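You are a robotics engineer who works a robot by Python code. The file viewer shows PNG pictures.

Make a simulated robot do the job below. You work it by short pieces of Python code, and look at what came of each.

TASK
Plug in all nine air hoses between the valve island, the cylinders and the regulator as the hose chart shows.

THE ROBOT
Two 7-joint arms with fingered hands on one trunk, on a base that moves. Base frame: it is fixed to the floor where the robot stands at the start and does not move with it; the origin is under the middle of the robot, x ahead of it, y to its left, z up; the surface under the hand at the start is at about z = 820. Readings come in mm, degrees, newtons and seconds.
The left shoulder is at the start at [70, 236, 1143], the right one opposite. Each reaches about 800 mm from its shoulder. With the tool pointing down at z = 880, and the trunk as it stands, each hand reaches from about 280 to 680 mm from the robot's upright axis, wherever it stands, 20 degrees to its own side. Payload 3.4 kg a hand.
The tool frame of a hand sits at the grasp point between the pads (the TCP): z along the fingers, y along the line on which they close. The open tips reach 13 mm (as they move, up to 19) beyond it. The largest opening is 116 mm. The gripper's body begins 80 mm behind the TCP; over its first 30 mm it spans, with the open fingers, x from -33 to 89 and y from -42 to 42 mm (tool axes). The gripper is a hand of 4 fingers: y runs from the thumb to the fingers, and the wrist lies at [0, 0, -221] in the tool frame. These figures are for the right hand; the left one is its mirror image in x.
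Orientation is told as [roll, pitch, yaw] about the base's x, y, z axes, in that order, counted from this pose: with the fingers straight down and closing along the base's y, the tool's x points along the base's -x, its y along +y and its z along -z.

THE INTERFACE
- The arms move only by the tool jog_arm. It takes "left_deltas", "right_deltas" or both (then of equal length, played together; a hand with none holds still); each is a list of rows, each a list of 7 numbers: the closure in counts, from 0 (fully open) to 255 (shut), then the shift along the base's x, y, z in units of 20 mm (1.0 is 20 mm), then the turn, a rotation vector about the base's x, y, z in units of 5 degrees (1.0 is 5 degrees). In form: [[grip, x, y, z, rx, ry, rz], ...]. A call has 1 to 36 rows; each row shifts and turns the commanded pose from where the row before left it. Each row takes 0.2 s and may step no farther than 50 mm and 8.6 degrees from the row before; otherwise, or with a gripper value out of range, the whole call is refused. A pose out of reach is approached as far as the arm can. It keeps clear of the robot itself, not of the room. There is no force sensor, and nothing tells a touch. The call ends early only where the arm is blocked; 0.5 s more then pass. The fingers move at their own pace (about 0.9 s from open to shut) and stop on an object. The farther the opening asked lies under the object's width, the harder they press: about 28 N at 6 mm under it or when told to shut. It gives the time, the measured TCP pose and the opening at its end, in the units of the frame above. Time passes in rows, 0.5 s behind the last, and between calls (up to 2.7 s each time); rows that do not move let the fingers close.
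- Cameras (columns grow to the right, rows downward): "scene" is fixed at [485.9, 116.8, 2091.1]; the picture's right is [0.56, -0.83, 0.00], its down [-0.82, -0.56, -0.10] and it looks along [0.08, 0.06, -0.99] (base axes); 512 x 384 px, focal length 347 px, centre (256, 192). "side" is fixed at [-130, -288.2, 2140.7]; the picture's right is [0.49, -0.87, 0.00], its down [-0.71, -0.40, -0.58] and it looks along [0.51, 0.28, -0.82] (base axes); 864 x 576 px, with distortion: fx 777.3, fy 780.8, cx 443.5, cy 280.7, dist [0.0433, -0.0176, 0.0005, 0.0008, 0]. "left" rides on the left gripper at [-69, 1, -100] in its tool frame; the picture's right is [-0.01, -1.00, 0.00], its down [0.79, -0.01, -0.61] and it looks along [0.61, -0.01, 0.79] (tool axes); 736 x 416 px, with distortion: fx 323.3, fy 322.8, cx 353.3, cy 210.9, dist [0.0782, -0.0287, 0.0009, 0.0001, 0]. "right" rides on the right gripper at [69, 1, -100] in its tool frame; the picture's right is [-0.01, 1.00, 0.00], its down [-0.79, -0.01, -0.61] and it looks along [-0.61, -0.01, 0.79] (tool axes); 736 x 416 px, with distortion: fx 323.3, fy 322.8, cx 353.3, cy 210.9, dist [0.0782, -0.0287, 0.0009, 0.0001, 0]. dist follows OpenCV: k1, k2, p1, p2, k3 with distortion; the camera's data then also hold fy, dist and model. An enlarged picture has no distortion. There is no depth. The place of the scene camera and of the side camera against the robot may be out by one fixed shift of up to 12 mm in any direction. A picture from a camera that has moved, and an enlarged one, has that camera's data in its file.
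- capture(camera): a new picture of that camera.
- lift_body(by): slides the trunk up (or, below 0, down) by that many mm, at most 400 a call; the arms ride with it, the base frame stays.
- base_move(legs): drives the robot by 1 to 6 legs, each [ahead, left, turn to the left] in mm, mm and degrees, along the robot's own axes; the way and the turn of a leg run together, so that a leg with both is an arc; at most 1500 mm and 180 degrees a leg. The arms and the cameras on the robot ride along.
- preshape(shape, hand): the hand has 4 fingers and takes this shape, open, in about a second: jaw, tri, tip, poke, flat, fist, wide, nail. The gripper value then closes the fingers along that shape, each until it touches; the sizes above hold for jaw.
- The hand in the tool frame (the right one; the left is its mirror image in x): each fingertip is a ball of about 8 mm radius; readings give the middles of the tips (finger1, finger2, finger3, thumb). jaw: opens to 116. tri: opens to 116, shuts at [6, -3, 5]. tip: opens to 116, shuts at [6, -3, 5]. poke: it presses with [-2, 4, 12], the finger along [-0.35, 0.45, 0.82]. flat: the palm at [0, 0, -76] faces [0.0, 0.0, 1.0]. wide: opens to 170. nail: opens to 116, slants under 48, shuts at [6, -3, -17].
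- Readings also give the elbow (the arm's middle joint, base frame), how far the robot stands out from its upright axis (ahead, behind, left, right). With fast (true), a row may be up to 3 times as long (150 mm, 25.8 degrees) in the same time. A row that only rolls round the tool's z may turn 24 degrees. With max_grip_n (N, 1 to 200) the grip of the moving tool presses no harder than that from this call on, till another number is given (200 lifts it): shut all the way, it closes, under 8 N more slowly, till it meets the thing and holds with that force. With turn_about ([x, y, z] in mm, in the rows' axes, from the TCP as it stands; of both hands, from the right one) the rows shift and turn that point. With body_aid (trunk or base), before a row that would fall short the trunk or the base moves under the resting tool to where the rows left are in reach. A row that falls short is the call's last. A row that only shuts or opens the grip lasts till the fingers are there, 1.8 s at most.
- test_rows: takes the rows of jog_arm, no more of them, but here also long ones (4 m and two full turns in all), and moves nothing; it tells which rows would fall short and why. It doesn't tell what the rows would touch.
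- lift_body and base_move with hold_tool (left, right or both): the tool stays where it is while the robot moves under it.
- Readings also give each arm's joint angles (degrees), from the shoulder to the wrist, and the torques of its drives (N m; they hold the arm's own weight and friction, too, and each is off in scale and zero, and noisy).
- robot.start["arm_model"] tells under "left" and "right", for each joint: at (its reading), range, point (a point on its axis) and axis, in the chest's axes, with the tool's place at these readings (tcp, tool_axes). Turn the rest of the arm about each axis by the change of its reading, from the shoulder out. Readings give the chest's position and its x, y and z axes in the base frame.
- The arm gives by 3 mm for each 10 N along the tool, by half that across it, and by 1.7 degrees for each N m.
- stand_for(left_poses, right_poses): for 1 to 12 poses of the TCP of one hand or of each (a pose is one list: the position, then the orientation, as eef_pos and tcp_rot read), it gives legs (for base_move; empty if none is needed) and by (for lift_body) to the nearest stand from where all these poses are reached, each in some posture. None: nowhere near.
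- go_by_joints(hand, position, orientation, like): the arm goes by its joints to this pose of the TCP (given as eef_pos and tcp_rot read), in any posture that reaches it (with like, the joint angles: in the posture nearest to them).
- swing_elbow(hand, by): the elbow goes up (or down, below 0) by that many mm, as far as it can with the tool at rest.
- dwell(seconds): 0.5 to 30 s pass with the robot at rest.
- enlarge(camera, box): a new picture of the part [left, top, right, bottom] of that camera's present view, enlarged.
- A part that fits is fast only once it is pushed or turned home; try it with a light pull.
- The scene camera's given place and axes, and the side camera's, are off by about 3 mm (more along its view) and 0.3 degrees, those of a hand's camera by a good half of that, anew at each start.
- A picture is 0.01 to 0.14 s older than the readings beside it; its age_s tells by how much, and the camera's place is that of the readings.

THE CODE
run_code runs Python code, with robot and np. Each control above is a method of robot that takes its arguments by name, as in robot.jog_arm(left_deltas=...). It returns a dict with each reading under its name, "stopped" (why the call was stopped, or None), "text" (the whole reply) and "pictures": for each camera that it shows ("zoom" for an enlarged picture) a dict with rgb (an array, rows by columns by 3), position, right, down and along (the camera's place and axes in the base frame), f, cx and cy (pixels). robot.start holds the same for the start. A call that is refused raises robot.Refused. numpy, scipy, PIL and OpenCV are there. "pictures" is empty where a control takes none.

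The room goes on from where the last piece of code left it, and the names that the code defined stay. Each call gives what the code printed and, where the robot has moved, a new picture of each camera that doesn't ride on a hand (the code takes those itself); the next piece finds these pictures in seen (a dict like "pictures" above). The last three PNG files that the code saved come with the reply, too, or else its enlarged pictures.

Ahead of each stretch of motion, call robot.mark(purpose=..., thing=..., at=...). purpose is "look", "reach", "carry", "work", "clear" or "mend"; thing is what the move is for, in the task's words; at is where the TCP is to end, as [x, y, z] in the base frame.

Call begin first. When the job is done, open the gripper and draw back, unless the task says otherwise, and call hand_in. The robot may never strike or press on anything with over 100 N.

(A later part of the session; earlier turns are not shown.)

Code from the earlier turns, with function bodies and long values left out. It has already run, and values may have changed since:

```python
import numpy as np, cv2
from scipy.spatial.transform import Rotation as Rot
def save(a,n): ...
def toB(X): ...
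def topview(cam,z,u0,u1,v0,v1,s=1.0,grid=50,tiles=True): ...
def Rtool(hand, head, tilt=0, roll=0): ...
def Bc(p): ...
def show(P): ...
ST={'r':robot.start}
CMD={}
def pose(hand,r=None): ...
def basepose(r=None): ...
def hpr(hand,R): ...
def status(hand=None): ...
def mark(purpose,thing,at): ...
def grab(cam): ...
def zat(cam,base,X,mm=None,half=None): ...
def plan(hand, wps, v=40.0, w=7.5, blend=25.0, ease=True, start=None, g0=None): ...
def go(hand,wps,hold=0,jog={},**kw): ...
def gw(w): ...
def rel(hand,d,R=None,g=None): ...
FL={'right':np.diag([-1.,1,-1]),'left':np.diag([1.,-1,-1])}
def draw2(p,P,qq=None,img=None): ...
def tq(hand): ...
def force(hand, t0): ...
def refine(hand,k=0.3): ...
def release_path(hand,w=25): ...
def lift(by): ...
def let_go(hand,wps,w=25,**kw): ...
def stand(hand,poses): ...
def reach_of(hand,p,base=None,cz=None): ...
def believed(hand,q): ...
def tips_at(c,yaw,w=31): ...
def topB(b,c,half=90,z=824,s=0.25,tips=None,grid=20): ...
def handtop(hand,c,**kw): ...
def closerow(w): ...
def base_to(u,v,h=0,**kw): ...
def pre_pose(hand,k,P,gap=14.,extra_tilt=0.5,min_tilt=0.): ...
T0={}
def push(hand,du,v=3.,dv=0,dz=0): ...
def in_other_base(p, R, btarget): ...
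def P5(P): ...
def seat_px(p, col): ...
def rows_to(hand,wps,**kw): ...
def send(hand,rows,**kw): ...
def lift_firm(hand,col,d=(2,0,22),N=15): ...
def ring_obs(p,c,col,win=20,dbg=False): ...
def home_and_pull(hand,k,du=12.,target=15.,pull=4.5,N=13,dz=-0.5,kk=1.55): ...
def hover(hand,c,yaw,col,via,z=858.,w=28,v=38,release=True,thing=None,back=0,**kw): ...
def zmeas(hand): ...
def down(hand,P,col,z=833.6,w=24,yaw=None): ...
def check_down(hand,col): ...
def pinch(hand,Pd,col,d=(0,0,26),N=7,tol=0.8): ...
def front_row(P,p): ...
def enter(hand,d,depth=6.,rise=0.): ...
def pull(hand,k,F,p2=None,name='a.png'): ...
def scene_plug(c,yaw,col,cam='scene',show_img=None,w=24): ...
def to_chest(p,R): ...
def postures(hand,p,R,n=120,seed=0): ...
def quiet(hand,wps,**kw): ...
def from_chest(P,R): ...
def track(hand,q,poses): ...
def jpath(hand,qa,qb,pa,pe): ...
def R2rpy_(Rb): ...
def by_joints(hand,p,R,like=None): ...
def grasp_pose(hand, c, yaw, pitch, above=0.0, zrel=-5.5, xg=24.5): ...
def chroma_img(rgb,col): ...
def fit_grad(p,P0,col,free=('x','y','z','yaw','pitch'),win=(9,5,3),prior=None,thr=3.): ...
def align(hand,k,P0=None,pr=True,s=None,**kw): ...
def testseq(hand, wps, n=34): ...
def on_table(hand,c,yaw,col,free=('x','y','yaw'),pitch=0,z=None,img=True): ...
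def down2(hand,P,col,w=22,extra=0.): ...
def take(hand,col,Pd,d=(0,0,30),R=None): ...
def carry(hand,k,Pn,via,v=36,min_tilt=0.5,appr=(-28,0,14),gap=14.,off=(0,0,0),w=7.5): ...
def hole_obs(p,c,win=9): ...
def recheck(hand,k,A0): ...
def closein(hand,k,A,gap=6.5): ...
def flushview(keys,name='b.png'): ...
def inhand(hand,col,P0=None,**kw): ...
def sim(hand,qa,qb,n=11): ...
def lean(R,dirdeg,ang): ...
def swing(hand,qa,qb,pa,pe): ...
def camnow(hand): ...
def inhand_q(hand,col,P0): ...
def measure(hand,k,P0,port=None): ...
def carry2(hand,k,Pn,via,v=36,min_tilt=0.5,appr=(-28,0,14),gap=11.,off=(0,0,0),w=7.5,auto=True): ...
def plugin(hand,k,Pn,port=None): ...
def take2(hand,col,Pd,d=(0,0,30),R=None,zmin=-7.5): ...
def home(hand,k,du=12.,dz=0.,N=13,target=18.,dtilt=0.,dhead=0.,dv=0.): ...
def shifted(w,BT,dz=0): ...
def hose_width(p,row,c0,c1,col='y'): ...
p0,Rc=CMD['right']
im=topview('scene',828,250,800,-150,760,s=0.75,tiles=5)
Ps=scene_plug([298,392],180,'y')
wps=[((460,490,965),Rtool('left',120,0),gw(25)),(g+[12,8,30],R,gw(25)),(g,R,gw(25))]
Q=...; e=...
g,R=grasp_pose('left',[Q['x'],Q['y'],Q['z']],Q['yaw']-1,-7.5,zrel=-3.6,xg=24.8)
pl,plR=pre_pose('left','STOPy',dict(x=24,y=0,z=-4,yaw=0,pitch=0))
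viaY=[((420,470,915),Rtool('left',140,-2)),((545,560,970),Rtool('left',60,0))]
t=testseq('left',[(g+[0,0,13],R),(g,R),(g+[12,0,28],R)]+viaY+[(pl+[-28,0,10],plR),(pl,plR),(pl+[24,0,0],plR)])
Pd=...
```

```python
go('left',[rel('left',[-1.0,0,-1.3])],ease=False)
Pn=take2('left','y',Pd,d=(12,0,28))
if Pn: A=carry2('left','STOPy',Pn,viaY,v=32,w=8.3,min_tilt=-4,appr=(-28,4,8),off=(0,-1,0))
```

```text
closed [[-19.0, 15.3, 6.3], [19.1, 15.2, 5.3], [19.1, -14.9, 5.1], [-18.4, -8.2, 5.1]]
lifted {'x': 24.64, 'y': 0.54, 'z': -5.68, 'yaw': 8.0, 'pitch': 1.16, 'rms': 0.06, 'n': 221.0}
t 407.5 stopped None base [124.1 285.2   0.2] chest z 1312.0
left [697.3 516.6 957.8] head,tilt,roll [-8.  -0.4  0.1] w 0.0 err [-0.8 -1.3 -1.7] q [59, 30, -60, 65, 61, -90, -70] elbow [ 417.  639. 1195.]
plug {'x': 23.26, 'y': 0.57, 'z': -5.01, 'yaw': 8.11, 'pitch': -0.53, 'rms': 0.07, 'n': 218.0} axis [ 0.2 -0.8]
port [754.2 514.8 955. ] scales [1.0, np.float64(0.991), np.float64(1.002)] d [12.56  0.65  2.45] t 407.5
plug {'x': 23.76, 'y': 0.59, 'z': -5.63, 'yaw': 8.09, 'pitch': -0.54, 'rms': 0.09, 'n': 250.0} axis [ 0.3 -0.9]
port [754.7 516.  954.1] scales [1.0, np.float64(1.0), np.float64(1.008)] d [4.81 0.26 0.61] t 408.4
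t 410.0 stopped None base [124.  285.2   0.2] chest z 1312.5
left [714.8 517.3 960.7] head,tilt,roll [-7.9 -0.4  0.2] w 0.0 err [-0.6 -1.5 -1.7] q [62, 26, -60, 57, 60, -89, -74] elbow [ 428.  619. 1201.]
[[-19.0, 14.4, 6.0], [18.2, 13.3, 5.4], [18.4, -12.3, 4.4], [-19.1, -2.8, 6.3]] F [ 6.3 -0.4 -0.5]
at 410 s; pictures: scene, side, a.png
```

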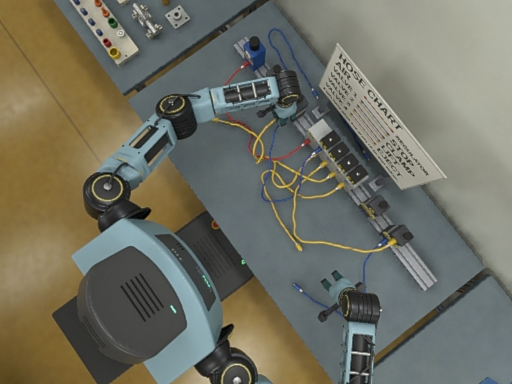

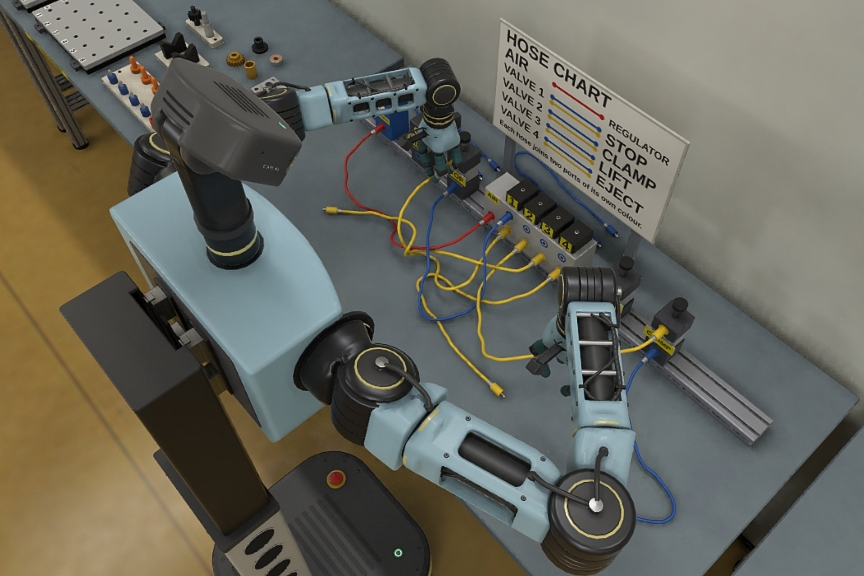

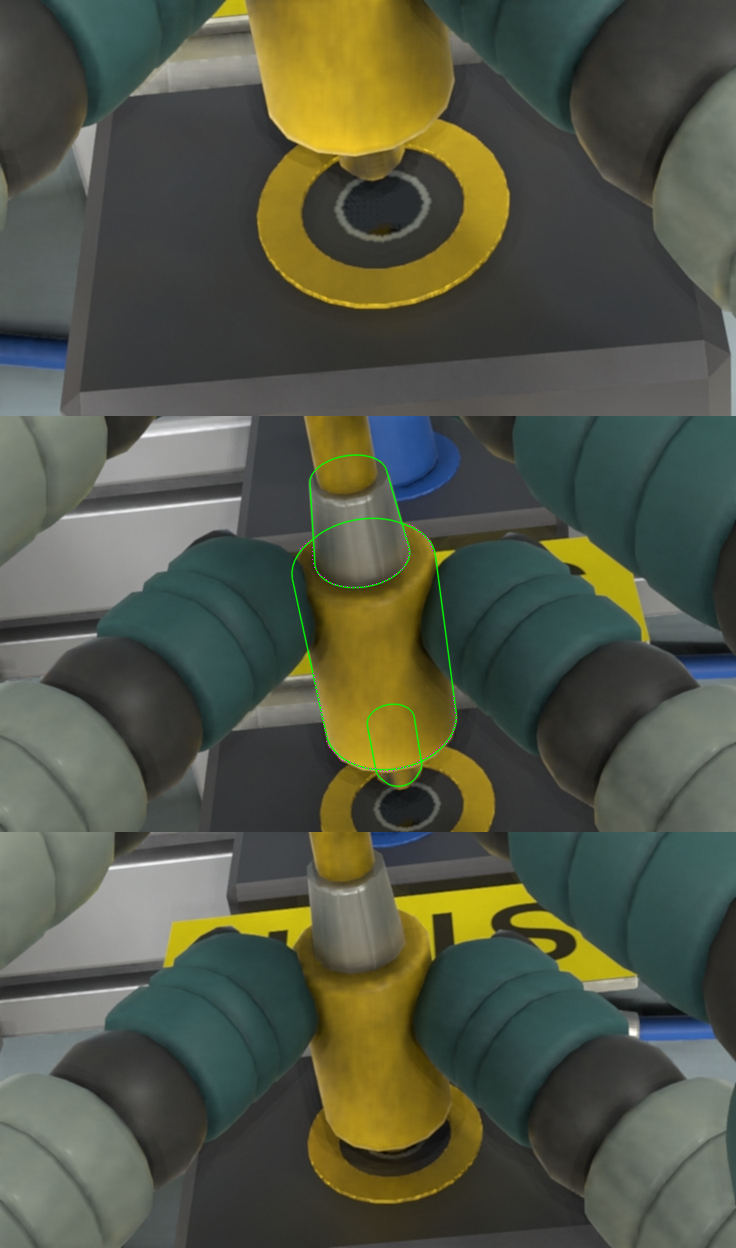

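```python
F,p2=home('left','STOPy',du=11.,dz=-1.3,dhead=2.,N=14,target=17)
```

```text
home F [16.8 -0.7 -0.7] [721.  517.1 959.9] [-6.  -0.7  0.1]
at 411 s; pictures: scene, side, a.png
```

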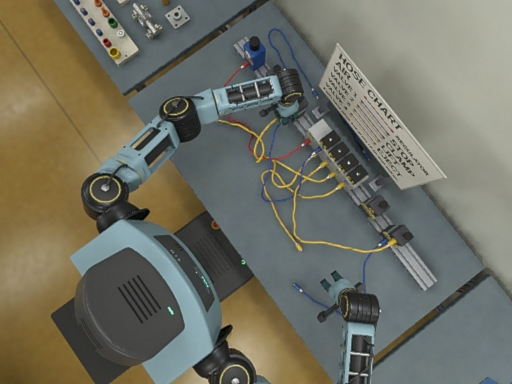

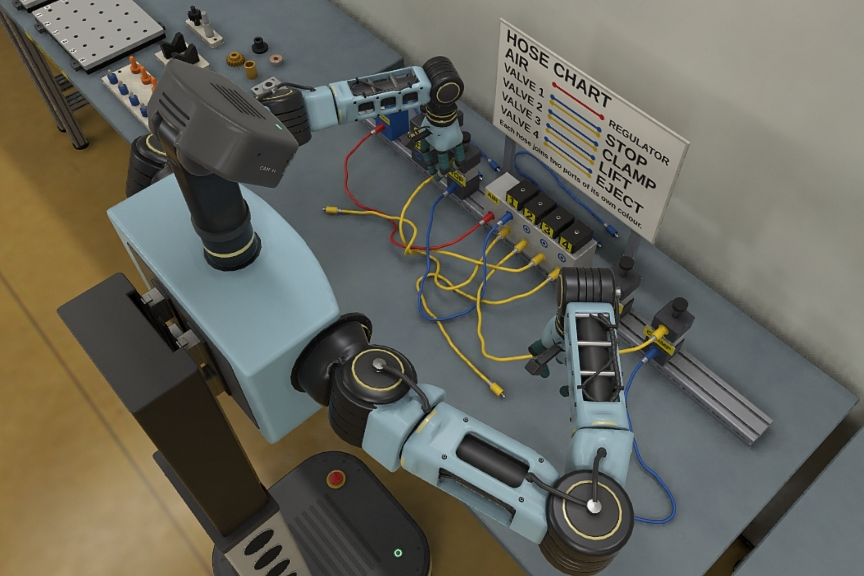

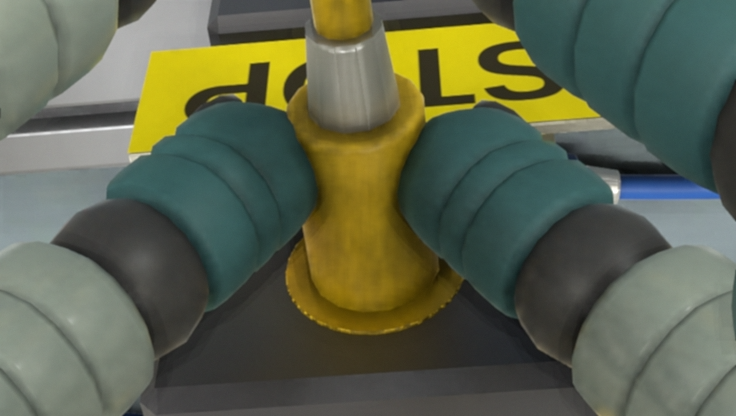

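```python
F2=pull('left','STOPy',F,p2)
im=topview('scene',828,780,1010,150,960,s=0.6,tiles=6); save(im,'top.png')
sd=grab('side'); save(zat('side',sd,np.array([900,520,900.]),half=150)['rgb'],'b.png')
```

```text
push -12.0 F [-9.1 -1.5 -1.7] tcp [719.9 517.1 961.2] None
at 412 s; pictures: scene, side, a.png, top.png, b.png
```

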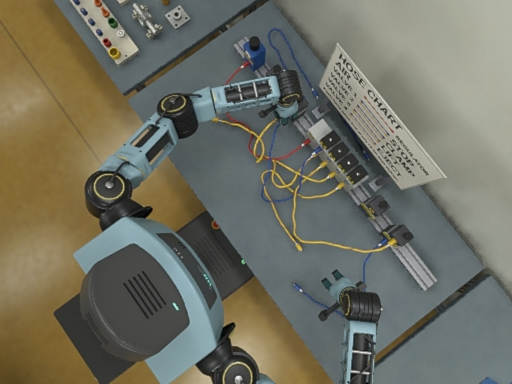

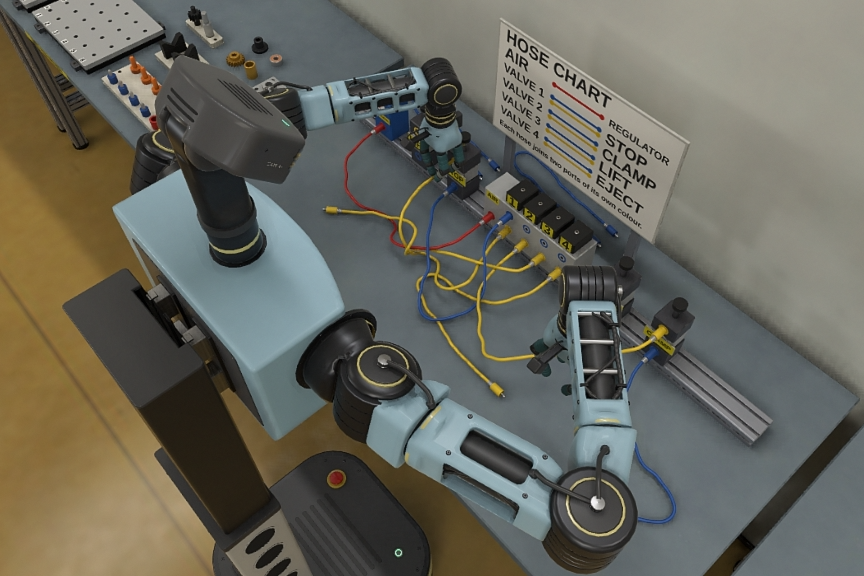

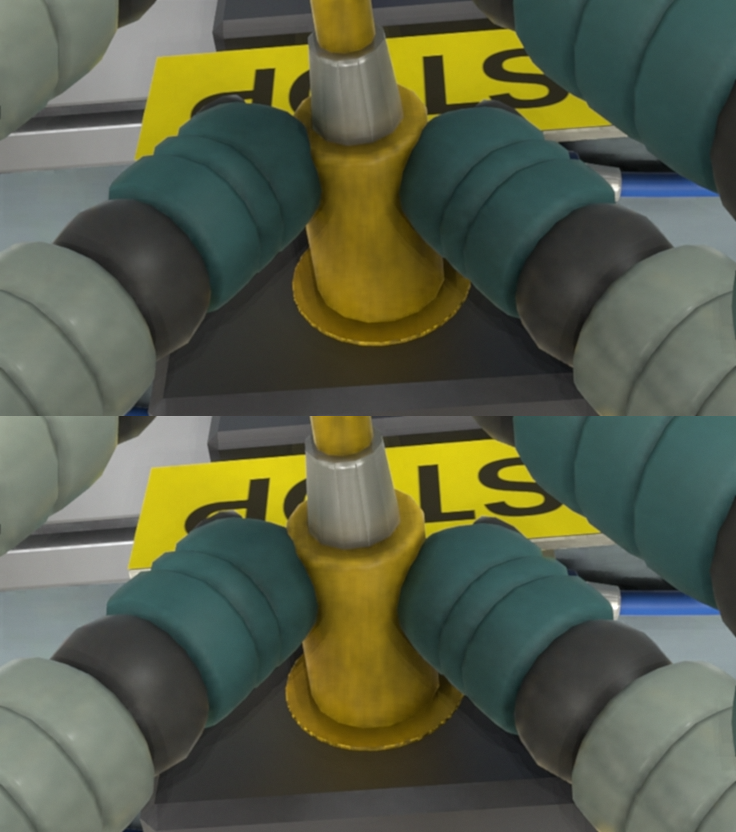

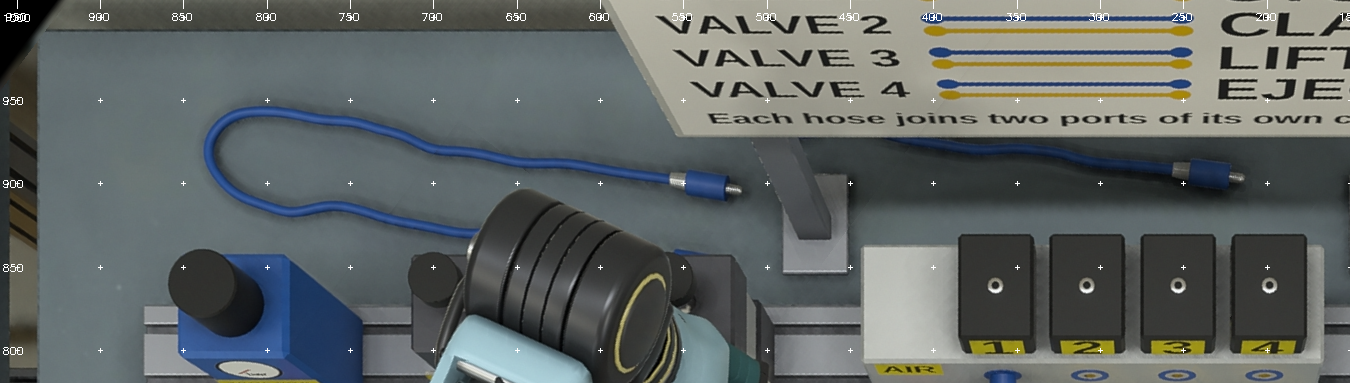

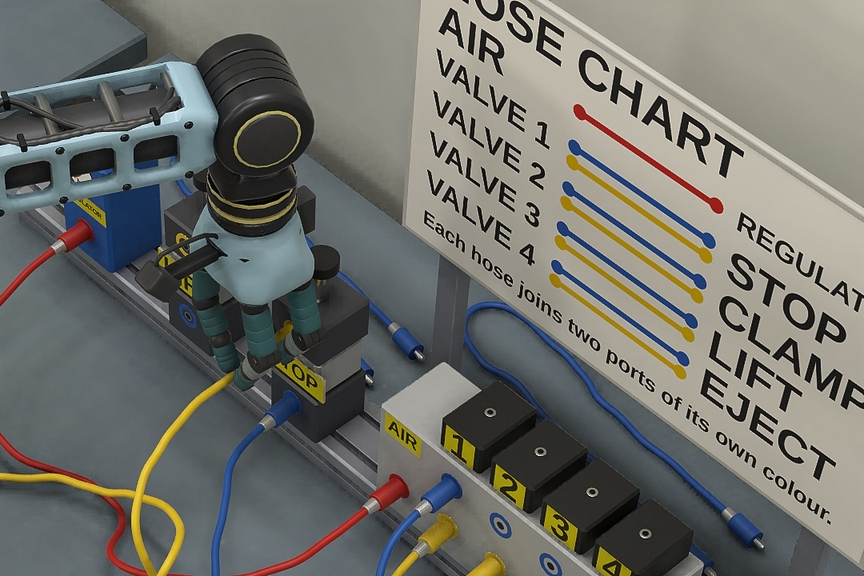

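```python
print({k:v for k,v in ST['r'].items() if 'stand' in k or 'out' in k})
sd=grab('side'); pz=zat('side',sd,np.array([950,500,824.]),half=72)
im=topview('side',824,830,1010,380,620,s=0.3,tiles=6,grid=20); save(im,'top.png')
OBS={'board':([858,86,995],[870,518,1258]),'post':([863,458,820],[888,483,1250]),'wall':([992,-400,700],[1100,1300,2000]),
     'STOP':([754,490,850],[812,542,977]),'STOPk':([766,500,975],[798,532,1014]),'LIFT':([754,612,850],[812,664,977]),'LIFTk':([766,622,975],[798,654,1014]),
     'reg':([754,732,850],[814,796,965]),'regk':([762,742,960],[806,786,1000]),'rail':([753,-262,820],[817,868,851]),'island':([754,170,850],[830,430,986])}
def boxd(X,lo,hi): return np.linalg.norm(np.maximum(np.maximum(np.array(lo)-X,X-np.array(hi)),0),axis=-1)
def spheres(hand,p,R,elbow=None,w=22):
    M=R@FL[hand]; S=[]; h=w/2+8
    for x in(19,-19):
        for s in(1,-1): S+=[(x,s*h,-5,8.5),(x,s*(h+14),8,10),(x,s*(h+24),30,12),(x,s*(h+20),55,12)]
    S+=[(x,y,z,18) for x in(15,-15) for y in(25,-25) for z in(85,105)]+[(0,0,140,40),(0,0,175,42),(42,0,135,18),(-72,0,108,19),(-50,0,112,12),(0,0,221,62)]
    S=np.array(S,float); X=p+S[:,:3]@M.T; r=S[:,3]
    if elbow is not None:
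        W=p+M@[0,0,221]; t=np.linspace(0.2,1,7)[:,None]; X=np.vstack([X,W+(elbow-W)*t]); r=np.r_[r,[52]*6,68]
    return X,r
def clear(hand,p,R,elbow=None,w=22,skip=()):
    X,r=spheres(hand,p,R,elbow,w); out={k:(boxd(X,*v)-r).min() for k,v in OBS.items() if k not in skip}
    return {k:round(float(v)) for k,v in sorted(out.items(),key=lambda kv:kv[1])[:3]}
def elbows(hand,p,R,BT,cz):
    p2,R2=in_other_base(np.array(p)-[0,0,cz-ST['r']['chest position'][2]],R,BT); S=postures(hand,p2,R2,n=50)
    if not len(S): return []
    S=S[(S[:,5]<0)&(S[:,0]>0)&(S[:,2]<0)]; b=basepose(); Rz=Rot.from_euler('z',BT[2]-b[2],degrees=True).as_matrix()
    return [(s[:7],Rz@(from_chest(s[7:],np.eye(3))[0]-[b[0],b[1],0])+[BT[0],BT[1],cz-ST['r']['chest position'][2]]) for s in S]
BT=(265,545,-30)
for cz in(1312,1260):
  for name,p,R in [('A pinch',[884,775,834.5],Rtool('left',-85,0)),('corner',[880,910,835],Rtool('left',-45,0)),('end',[440,830,835],Rtool('left',25,0)),('B hook',[948,492,843.5],Rtool('left',-72,27,0))]:
    E=elbows('left',p,R,BT,cz); print(cz,name,reach_of('left',np.array(p)+(R@FL['left'])@[0,0,221]-[0,0,221],BT,cz),len(E))
    if E:
        E.sort(key=lambda e:e[1][2])
        for q,e in (E[len(E)//3],E[-len(E)//4]): print('    ',q.round(0),e.round(0),clear('left',np.array(p,float),R,e,w=22 if name=='A pinch' else 0))
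```

```text
{"left joints allow a turn about the tool's z of": [100.0, -280.0], 'stands out': [640.0, 263.0, 410.0, 567.0]}
1312 A pinch 515 5
     [  10.   49.  -10.   68.   51.  -78. -155.] [ 601.  855. 1136.] {'reg': 14, 'rail': 14, 'regk': 23}
     [  39.   68.  -70.   68.   83.  -58. -146.] [ 647.  875. 1219.] {'reg': 14, 'rail': 14, 'regk': 34}
1312 corner 543 2
     [  13.   69.  -36.   54.   85.  -61. -131.] [ 615.  901. 1206.] {'rail': 33, 'wall': 50, 'reg': 84}
     [  68.   73. -122.   54.  123.  -45. -136.] [ 654.  883. 1259.] {'rail': 33, 'wall': 50, 'reg': 84}
1312 end 280 6
     [  22.   94. -125.  133.  -21.  -42.   69.] [ 574.  954. 1301.] {'reg': 263, 'regk': 268, 'rail': 271}
     [  44.   95. -147.  133.  -20.  -41.   66.] [ 564.  959. 1303.] {'reg': 263, 'regk': 268, 'rail': 271}
1312 B hook 562 3
     [  37.   20.  -13.   44.   47.  -62. -145.] [ 645.  698. 1121.] {'wall': 1, 'LIFTk': 8, 'post': 19}
     [  61.   37.  -93.   44.  111.  -39. -139.] [ 696.  728. 1197.] {'wall': 1, 'post': 19, 'board': 22}
1260 A pinch 491 5
     [   7.   54.   -7.   77.   55.  -84. -151.] [ 600.  876. 1103.] {'reg': 14, 'rail': 14, 'regk': 17}
     [  40.   74.  -66.   77.   83.  -64. -143.] [ 639.  895. 1193.] {'reg': 14, 'rail': 14, 'regk': 34}
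1260 corner 521 2
     [  30.   82.  -62.   65.   98.  -58. -127.] [ 619.  920. 1213.] {'rail': 33, 'wall': 50, 'reg': 84}
     [  93.   80. -139.   65.  114.  -50. -130.] [ 638.  907. 1242.] {'rail': 33, 'wall': 50, 'reg': 84}
1260 end 234 6
     [  26.  108. -130.  144.  -20.  -39.   59.] [ 543.  963. 1311.] {'reg': 263, 'regk': 268, 'rail': 271}
     [  47.  118. -147.  144.  -11.  -35.   41.] [ 487.  976. 1320.] {'reg': 263, 'regk': 268, 'rail': 271}
1260 B hook 539 3
     [  34.   24.  -14.   58.   47.  -70. -137.] [ 644.  720. 1068.] {'LIFTk': -13, 'wall': 1, 'post': 19}
     [  71.   44. -102.   58.  111.  -39. -130.] [ 707.  756. 1185.] {'wall': 1, 'post': 19, 'board': 22}
at 412 s; pictures: top.png
```

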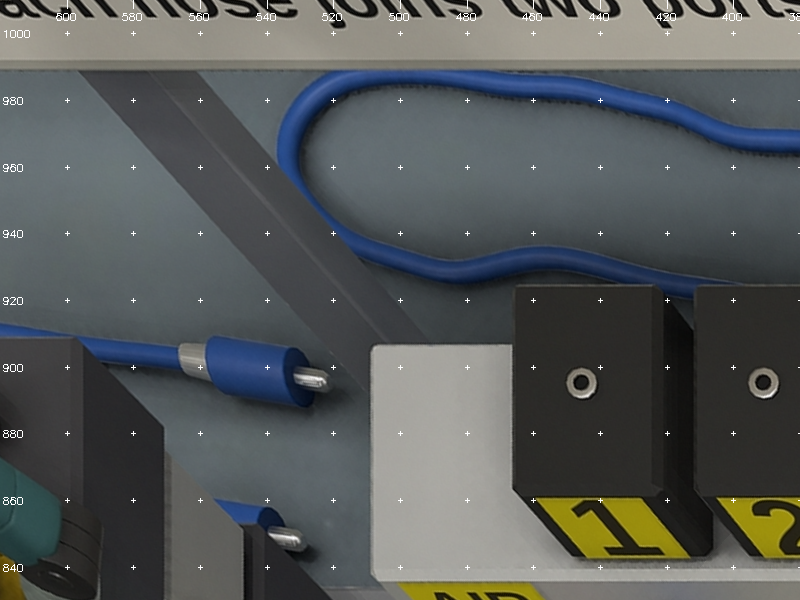

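```python
BT=(268,535,-30); p0,Rc=CMD['left']
e,Re=in_other_base([740,830,1075],Rtool('left',-55,0),BT); print(e,hpr('left',Re))
wps=[(p0+[-6,0,22],Rc,gw(25)),(p0+[-45,5,65],Rc,gw(25)),(e,Re,gw(23))]
t=quiet('left',wps,v=38,blend=15); print(t)
b=basepose()
for s in np.linspace(0,1,6):
    B=b+(np.array(BT)-b)*s; Rz=Rot.from_euler('z',B[2]-b[2],degrees=True).as_matrix(); out=[]
    for h,(p,R) in(('left',(e,Re)),('right',CMD['right'])):
        pn=Rz@(p-[b[0],b[1],0])+[B[0],B[1],0]; out.append((pn.round(0).tolist(),clear(h,pn,Rz@R)))
    print(B.round(0),out)
if 'every row' in t:
    mark('clear','yellow hose plug',e); let_go('left',wps,v=38,blend=15)
    mark('reach','blue hose',[740,830,1075]); base_to(*BT); status()
    im=topview('scene',828,300,1010,350,1100,s=0.8,tiles=5); save(im,'top.png')
```

```text
[ 384.81724221  777.17769105 1075.        ] [-24.9  -0.    0. ]
14 every row is in reach
[124. 285.   0.] [([385.0, 777.0, 1075.0], {'regk': 346, 'reg': 348, 'LIFT': 368}), ([500.0, -10.0, 1070.0], {'island': 282, 'rail': 309, 'board': 310})]
[153. 335.  -6.] [([464.0, 797.0, 1075.0], {'regk': 269, 'reg': 274, 'LIFT': 305}), ([496.0, 2.0, 1070.0], {'island': 278, 'rail': 310, 'board': 311})]
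[182. 385. -12.] [([539.0, 812.0, 1075.0], {'regk': 199, 'reg': 207, 'LIFT': 251}), ([488.0, 18.0, 1070.0], {'island': 276, 'rail': 315, 'board': 316})]
[211. 435. -18.] [([611.0, 822.0, 1075.0], {'regk': 139, 'reg': 151, 'LIFT': 206}), ([476.0, 38.0, 1070.0], {'island': 276, 'rail': 323, 'board': 324})]
[239. 485. -24.] [([678.0, 828.0, 1075.0], {'regk': 91, 'reg': 111, 'LIFTk': 173}), ([462.0, 62.0, 1070.0], {'island': 280, 'rail': 333, 'board': 336})]
[268. 535. -30.] [([740.0, 830.0, 1075.0], {'regk': 68, 'reg': 98, 'LIFTk': 153}), ([445.0, 91.0, 1070.0], {'island': 287, 'rail': 346, 'board': 352})]
t 419.5 stopped None base [265.1 534.6 -30.4] chest z 1312.1
left [ 737.1  825.  1075.7] head,tilt,roll [-55.1  -0.    0.2] w 23.2 err [-0.6  0.   0.7] q [46, 126, -66, 126, 103, -65, -112] elbow [ 489.  955. 1416.]
right [ 442.8   88.  1070.7] head,tilt,roll [-30.5  -0.3   0.5] w 27.3 err [ 1.4 -0.1  0.4] q [74, 79, -77, 126, 87, -90, -43] elbow [ 141.   29. 1294.]
at 419 s; pictures: scene, side, top.png
```

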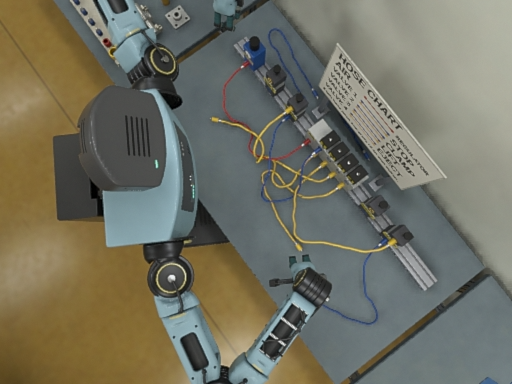

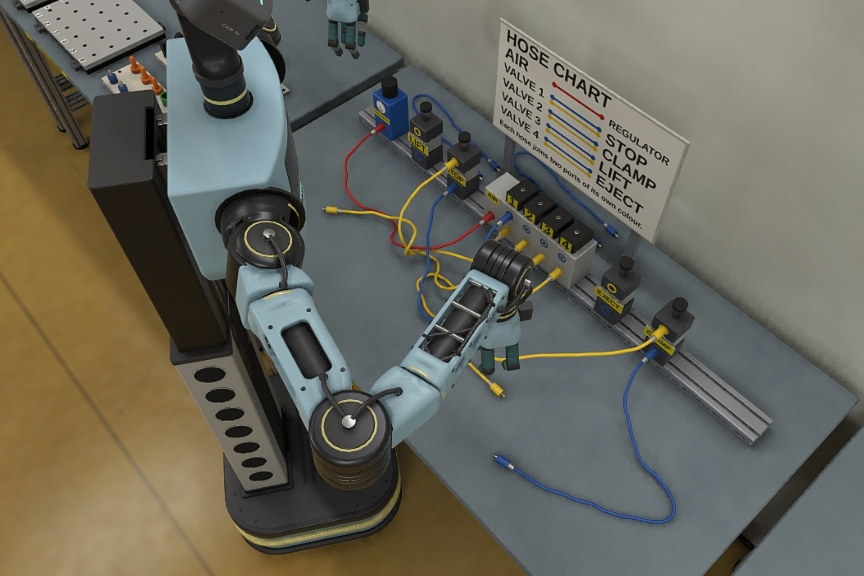

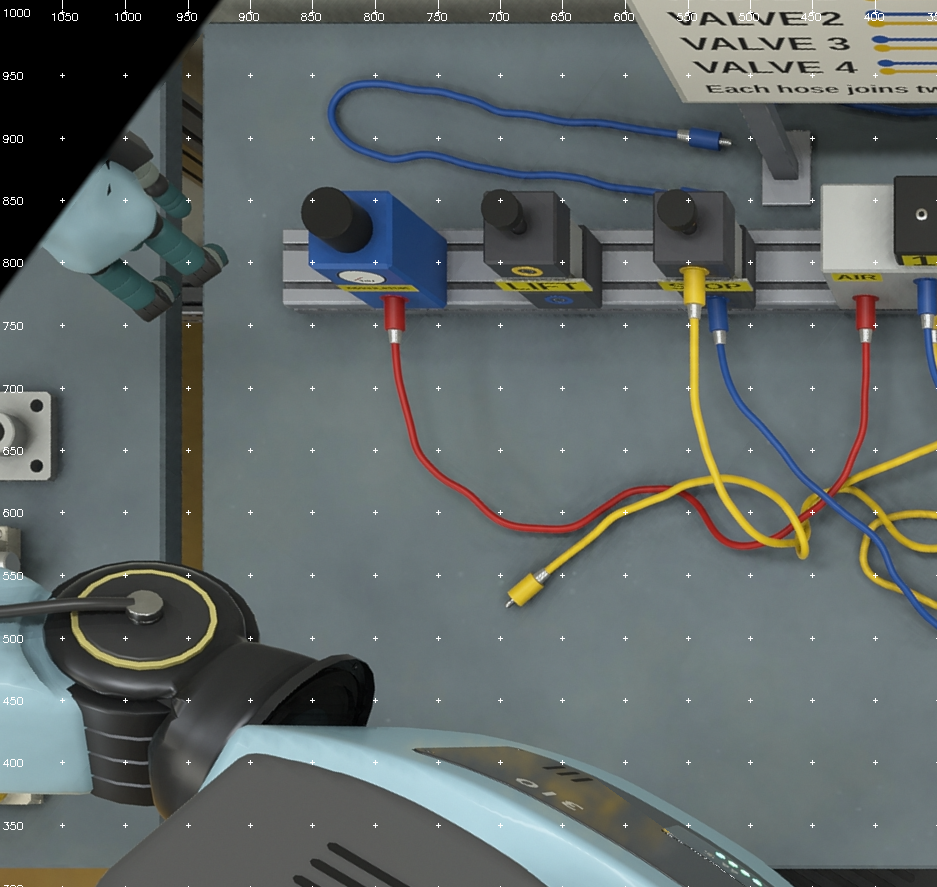

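```python
def dragpath(z,start): return [((start[0]+3,850,z),Rtool('left',-84,0)),((878,900,z),Rtool('left',-58,0)),((822,914,z),Rtool('left',-12,0)),((700,908,z),Rtool('left',0,0)),((560,892,z),Rtool('left',10,0)),((440,840,z),Rtool('left',28,0))]
g=np.array([886,770,864.]); R=Rtool('left',-88,0)
appr=[((850,825,1060),Rtool('left',-80,0),gw(22)),((893,785,990),R,gw(22)),(g+[3,0,30],R,gw(22)),(g,R,gw(22))]
print(testseq('left',appr+[(g-[0,0,30],R)]+dragpath(835,g)))
rows,e,_,path=plan('left',appr,v=36,blend=15)
for p_,wp in zip(path[::2],range(99)): print(p_.round(0),clear('left',p_,Rtool('left',-80,0)))
for p_,R_ in dragpath(835,g): print(p_,clear('left',np.array(p_,float),R_,w=4))
```

```text
28 every row is in reach
[ 754.  825. 1073.] {'regk': 63, 'reg': 95, 'LIFTk': 152}
[ 817.  825. 1064.] {'regk': 53, 'reg': 86, 'wall': 113}
[ 865.  811. 1035.] {'regk': 42, 'wall': 65, 'reg': 66}
[892. 784. 981.] {'regk': 31, 'wall': 38, 'reg': 39}
[890. 773. 914.] {'reg': 18, 'regk': 29, 'wall': 40}
[886. 770. 864.] {'reg': 14, 'rail': 29, 'regk': 35}
(np.float64(889.0), 850, 835) {'rail': 27, 'wall': 41, 'reg': 41}
(878, 900, 835) {'rail': 28, 'wall': 52, 'reg': 71}
(822, 914, 835) {'rail': 10, 'reg': 71, 'regk': 79}
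(700, 908, 835) {'rail': 25, 'reg': 73, 'regk': 86}
(560, 892, 835) {'rail': 157, 'reg': 166, 'regk': 173}
(440, 840, 835) {'reg': 266, 'rail': 269, 'regk': 269}
at 419 s; pictures: scene, side
```

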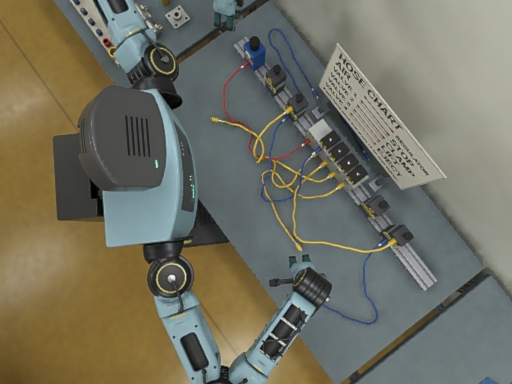

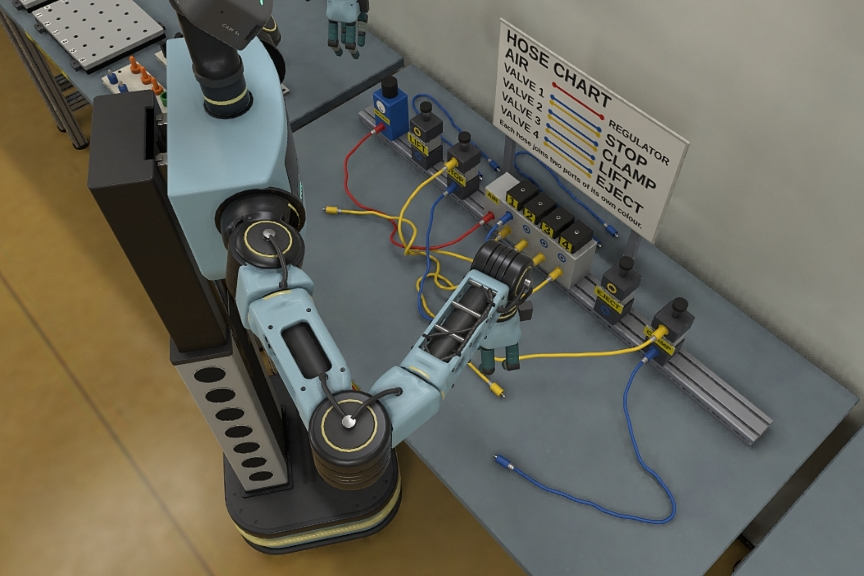

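```python
g=np.array([889,772,868.]); appr[2]=(g+[3,0,30],R,gw(22)); appr[3]=(g,R,gw(22))
mark('reach','blue hose',g-[0,0,33]); go('left',appr,v=34,blend=15); status('left'); print(refine('left',0.6))
print(clear('left',*pose('left'),toB(ST['r']['left_elbow'])))
b=believed('left',grab('left')); save(b['rgb'],'a.png'); save(topB(b,[890,780],half=80,z=824,s=0.25),'b.png')
```

```text
t 422.2 stopped None base [265.1 534.8 -30.4] chest z 1311.2
left [889.4 774.  866.3] head,tilt,roll [-88.1  -0.1   0. ] w 21.9 err [ 0.4  2.  -1.7] q [34, 72, -59, 74, 81, -63, -148] elbow [ 639.  885. 1230.]
[ 0.1  1.5 -2.1]
{'reg': 20, 'rail': 35, 'regk': 40}
at 422 s; pictures: scene, side, a.png, b.png
```

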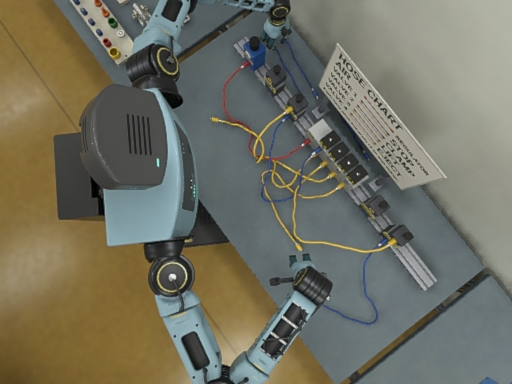

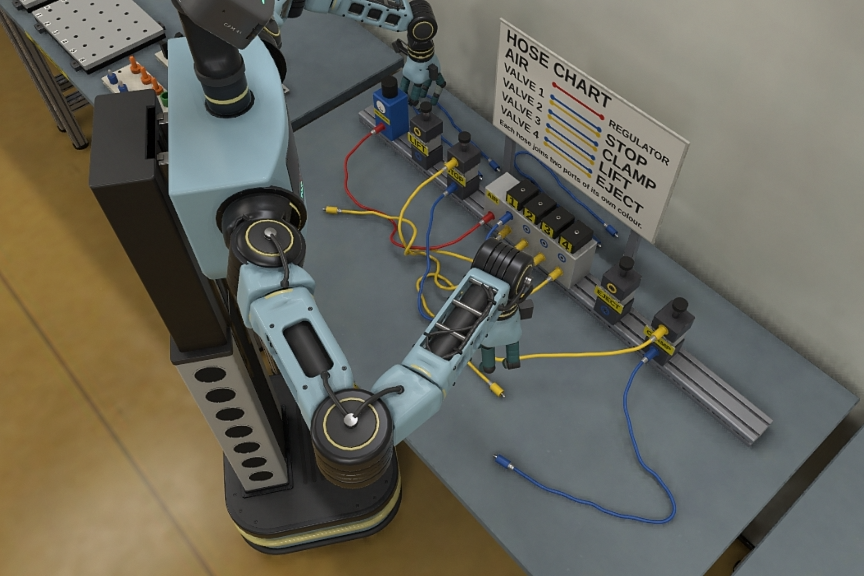

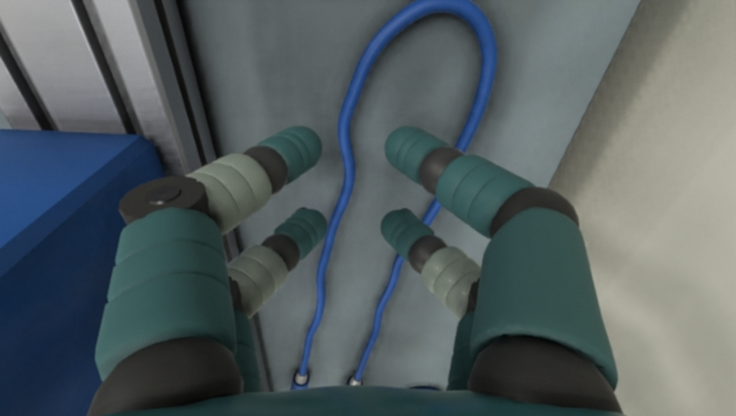

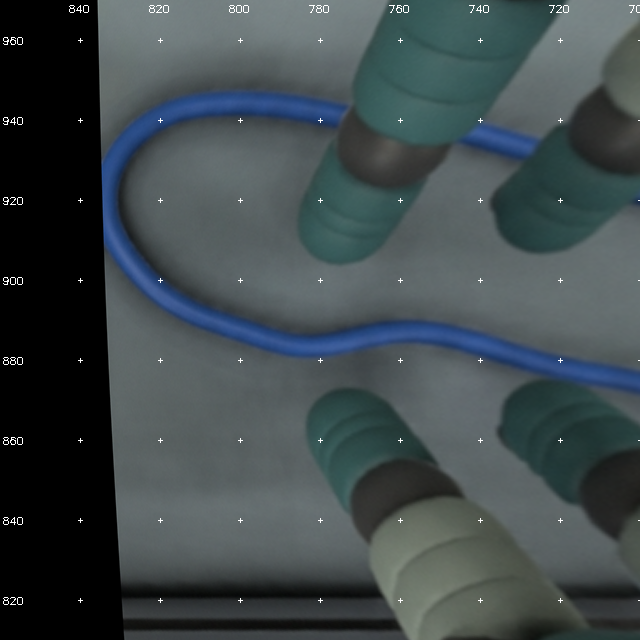

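```python
g=np.array([886.5,772,834.0]); R=Rtool('left',-89,0); T0['left']=tq('left')
go('left',[(g+[0,0,13],R,gw(20)),(g,R,gw(20))],v=12,ease=False,blend=4); print(force('left',T0['left'])); status('left')
send('left',[[255.,0,0,0,0,0,0]],max_grip_n=4); print(ST['r']['left_fingertips'],force('left',T0['left'])); save(grab('left')['rgb'],'a.png')
```

```text
[-0.2  0.2  0.2]
t 423.4 stopped None base [265.1 534.8 -30.4] chest z 1311.2
left [888.1 773.7 834.1] head,tilt,roll [-89.   -0.    0.1] w 19.8 err [1.6 1.7 0.1] q [33, 67, -60, 68, 80, -60, -151] elbow [ 642.  873. 1212.]
[[-18.5, 7.8, 7.1], [19.2, 8.0, 6.9], [19.3, -6.8, 6.3], [-19.6, -5.8, 6.2]] [ 0.9 -0.6 -4.9]
at 425 s; pictures: scene, side, a.png
```

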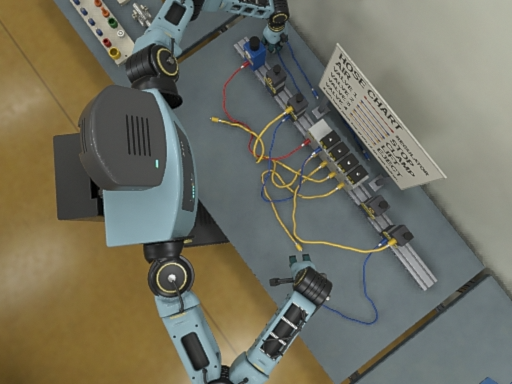

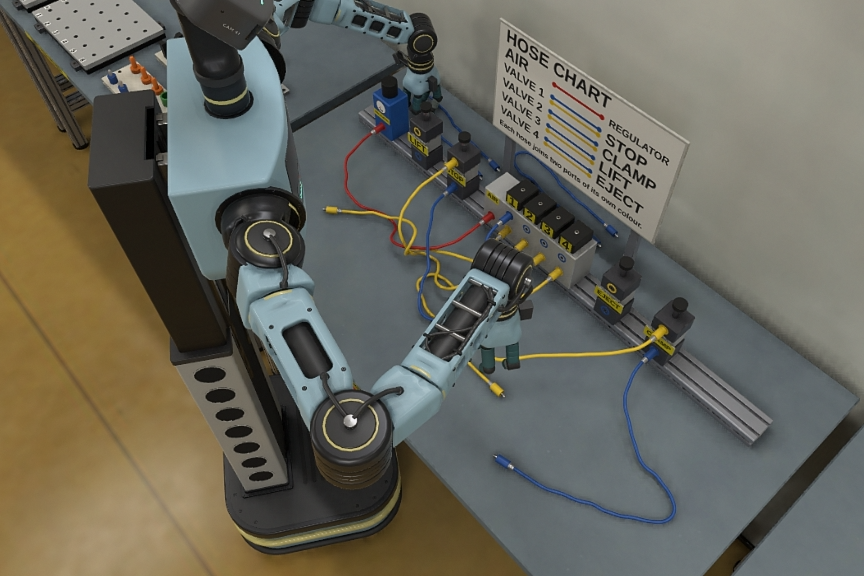

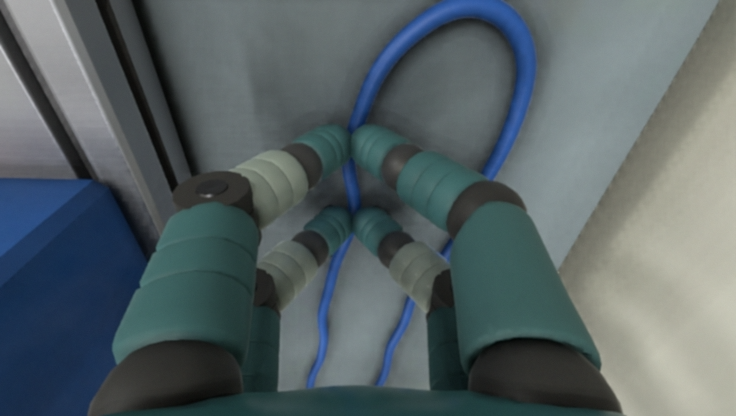

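```python
z=835.5; DP=dragpath(z,g)
mark('carry','blue hose',DP[-1][0])
go('left',[((887,780,z),R)]+DP[:3],v=24,blend=14); status('left'); print(ST['r']['left_fingertips'],force('left',T0['left']))
save(grab('left')['rgb'],'a.png'); sd=grab('side'); save(zat('side',sd,np.array([850,760,880.]),half=110)['rgb'],'b.png')
```

```text
t 428.4 stopped None base [265.1 534.8 -30.4] chest z 1311.4
left [823.3 914.9 836.5] head,tilt,roll [-12.    0.1   0.1] w 0.2 err [1.3 0.9 1. ] q [11, 86, -59, 73, 103, -44, -92] elbow [ 604.  924. 1274.]
[[-18.5, 7.8, 7.1], [19.2, 6.6, 7.3], [19.3, -6.8, 6.3], [-18.6, -4.8, 5.4]] [-3.8  4.9 -1.2]
at 428 s; pictures: scene, side, a.png, b.png
```

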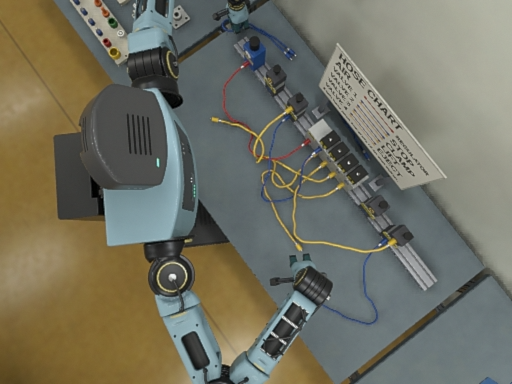

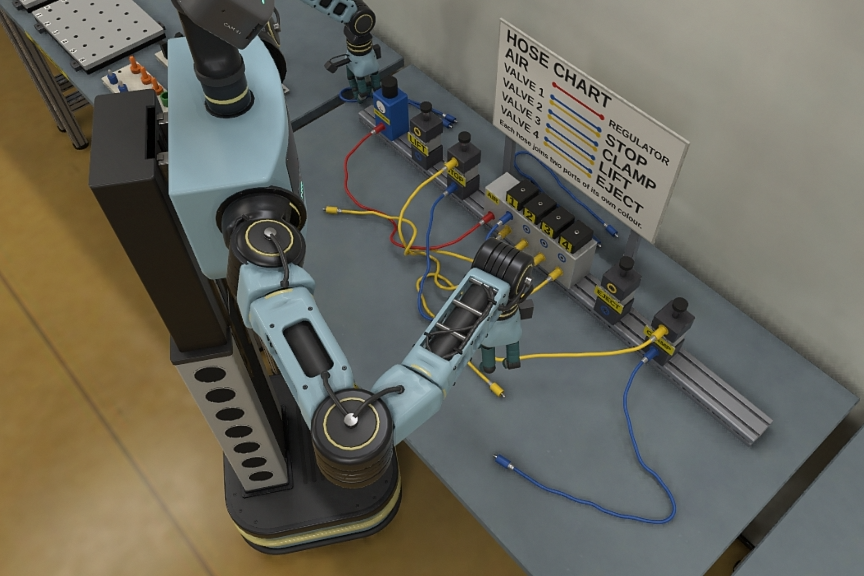

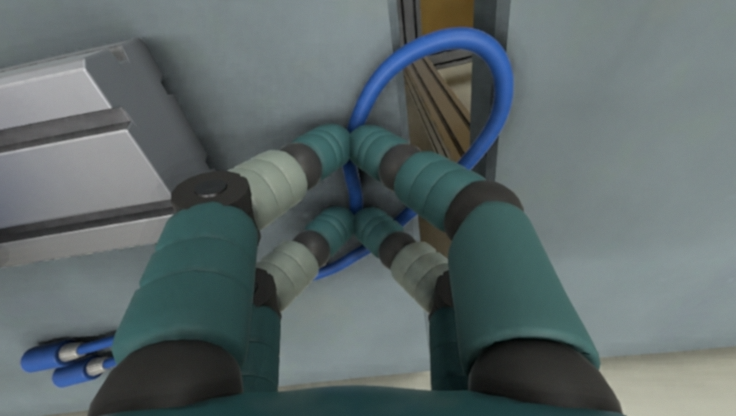

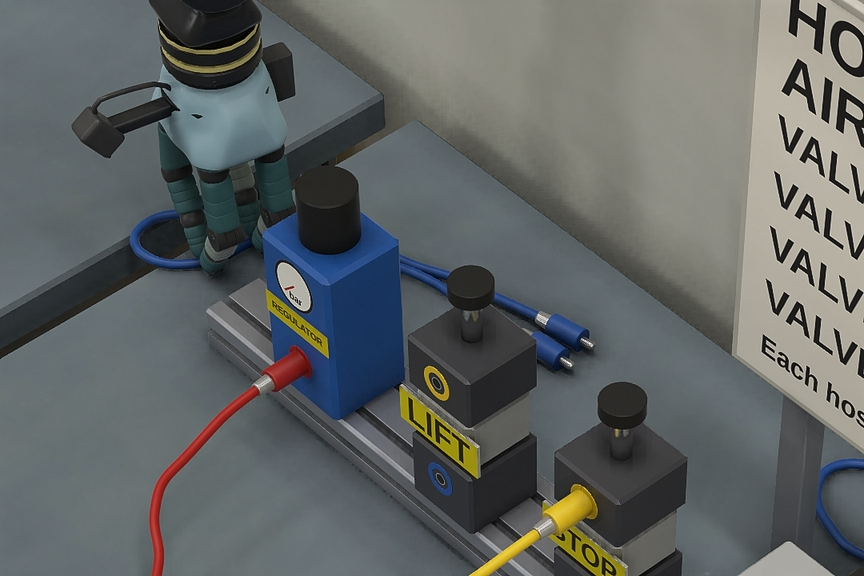

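```python
wps=[((740,905,z),Rtool('left',-5,0)),((600,895,z),Rtool('left',3,0))]
go('left',wps,v=22,blend=14); status('left'); print(ST['r']['left_fingertips'])
save(grab('left')['rgb'],'a.png'); sd=grab('side'); save(zat('side',sd,np.array([750,860,840.]),half=110)['rgb'],'b.png')
```

```text
t 431.4 stopped None base [265.4 534.7 -30.4] chest z 1310.1
left [606.2 897.1 836.4] head,tilt,roll [3.  0.5 0. ] w 0.2 err [6.2 2.1 0.9] q [15, 107, -96, 117, 40, -14, -7] elbow [ 572.  945. 1362.]
[[-19.0, 8.6, 6.1], [19.3, 6.6, 5.9], [19.3, -6.8, 6.3], [-18.2, -5.0, 5.1]]
at 432 s; pictures: scene, side, a.png, b.png
```

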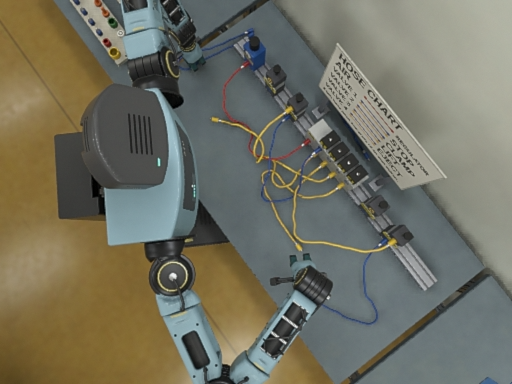

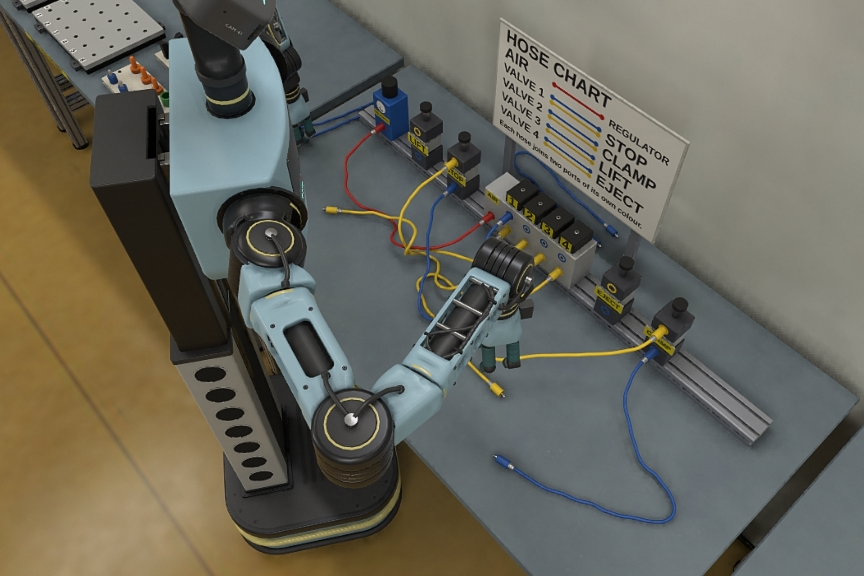

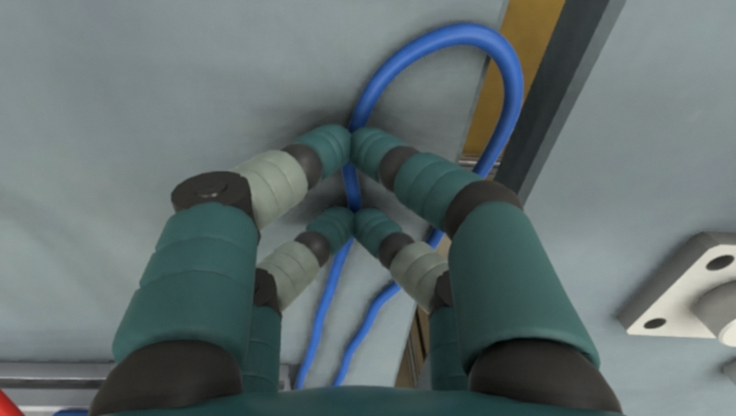

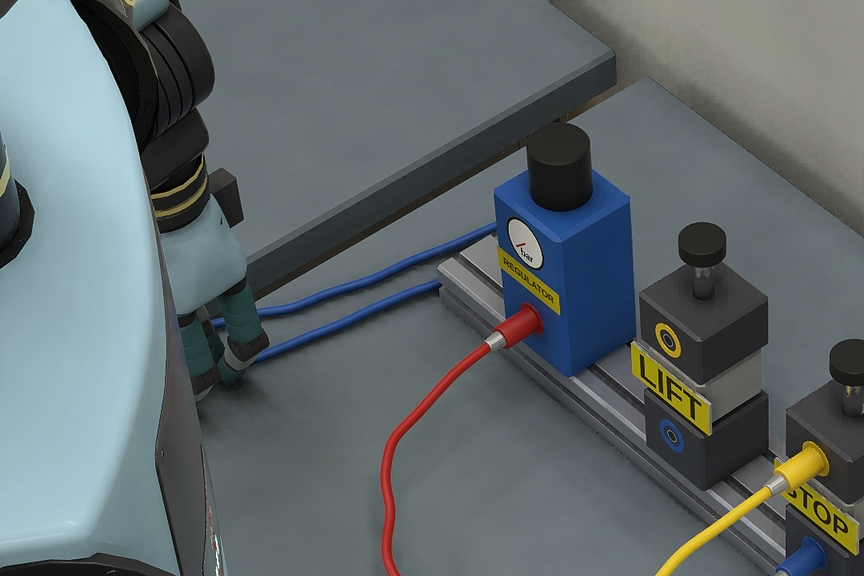

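```python
im=topview('scene',828,560,960,700,1000,s=0.4,tiles=6); save(im,'top.png')
for wps in ([((520,880,z),Rtool('left',8,0)),((440,845,z),Rtool('left',20,0))],[((520,870,z),Rtool('left',12,0)),((450,800,z),Rtool('left',30,0))]):
    print(quiet('left',wps,v=22,blend=14))
```

```text
9 every row is in reach
10 every row is in reach
at 432 s; pictures: scene, side, top.png
```

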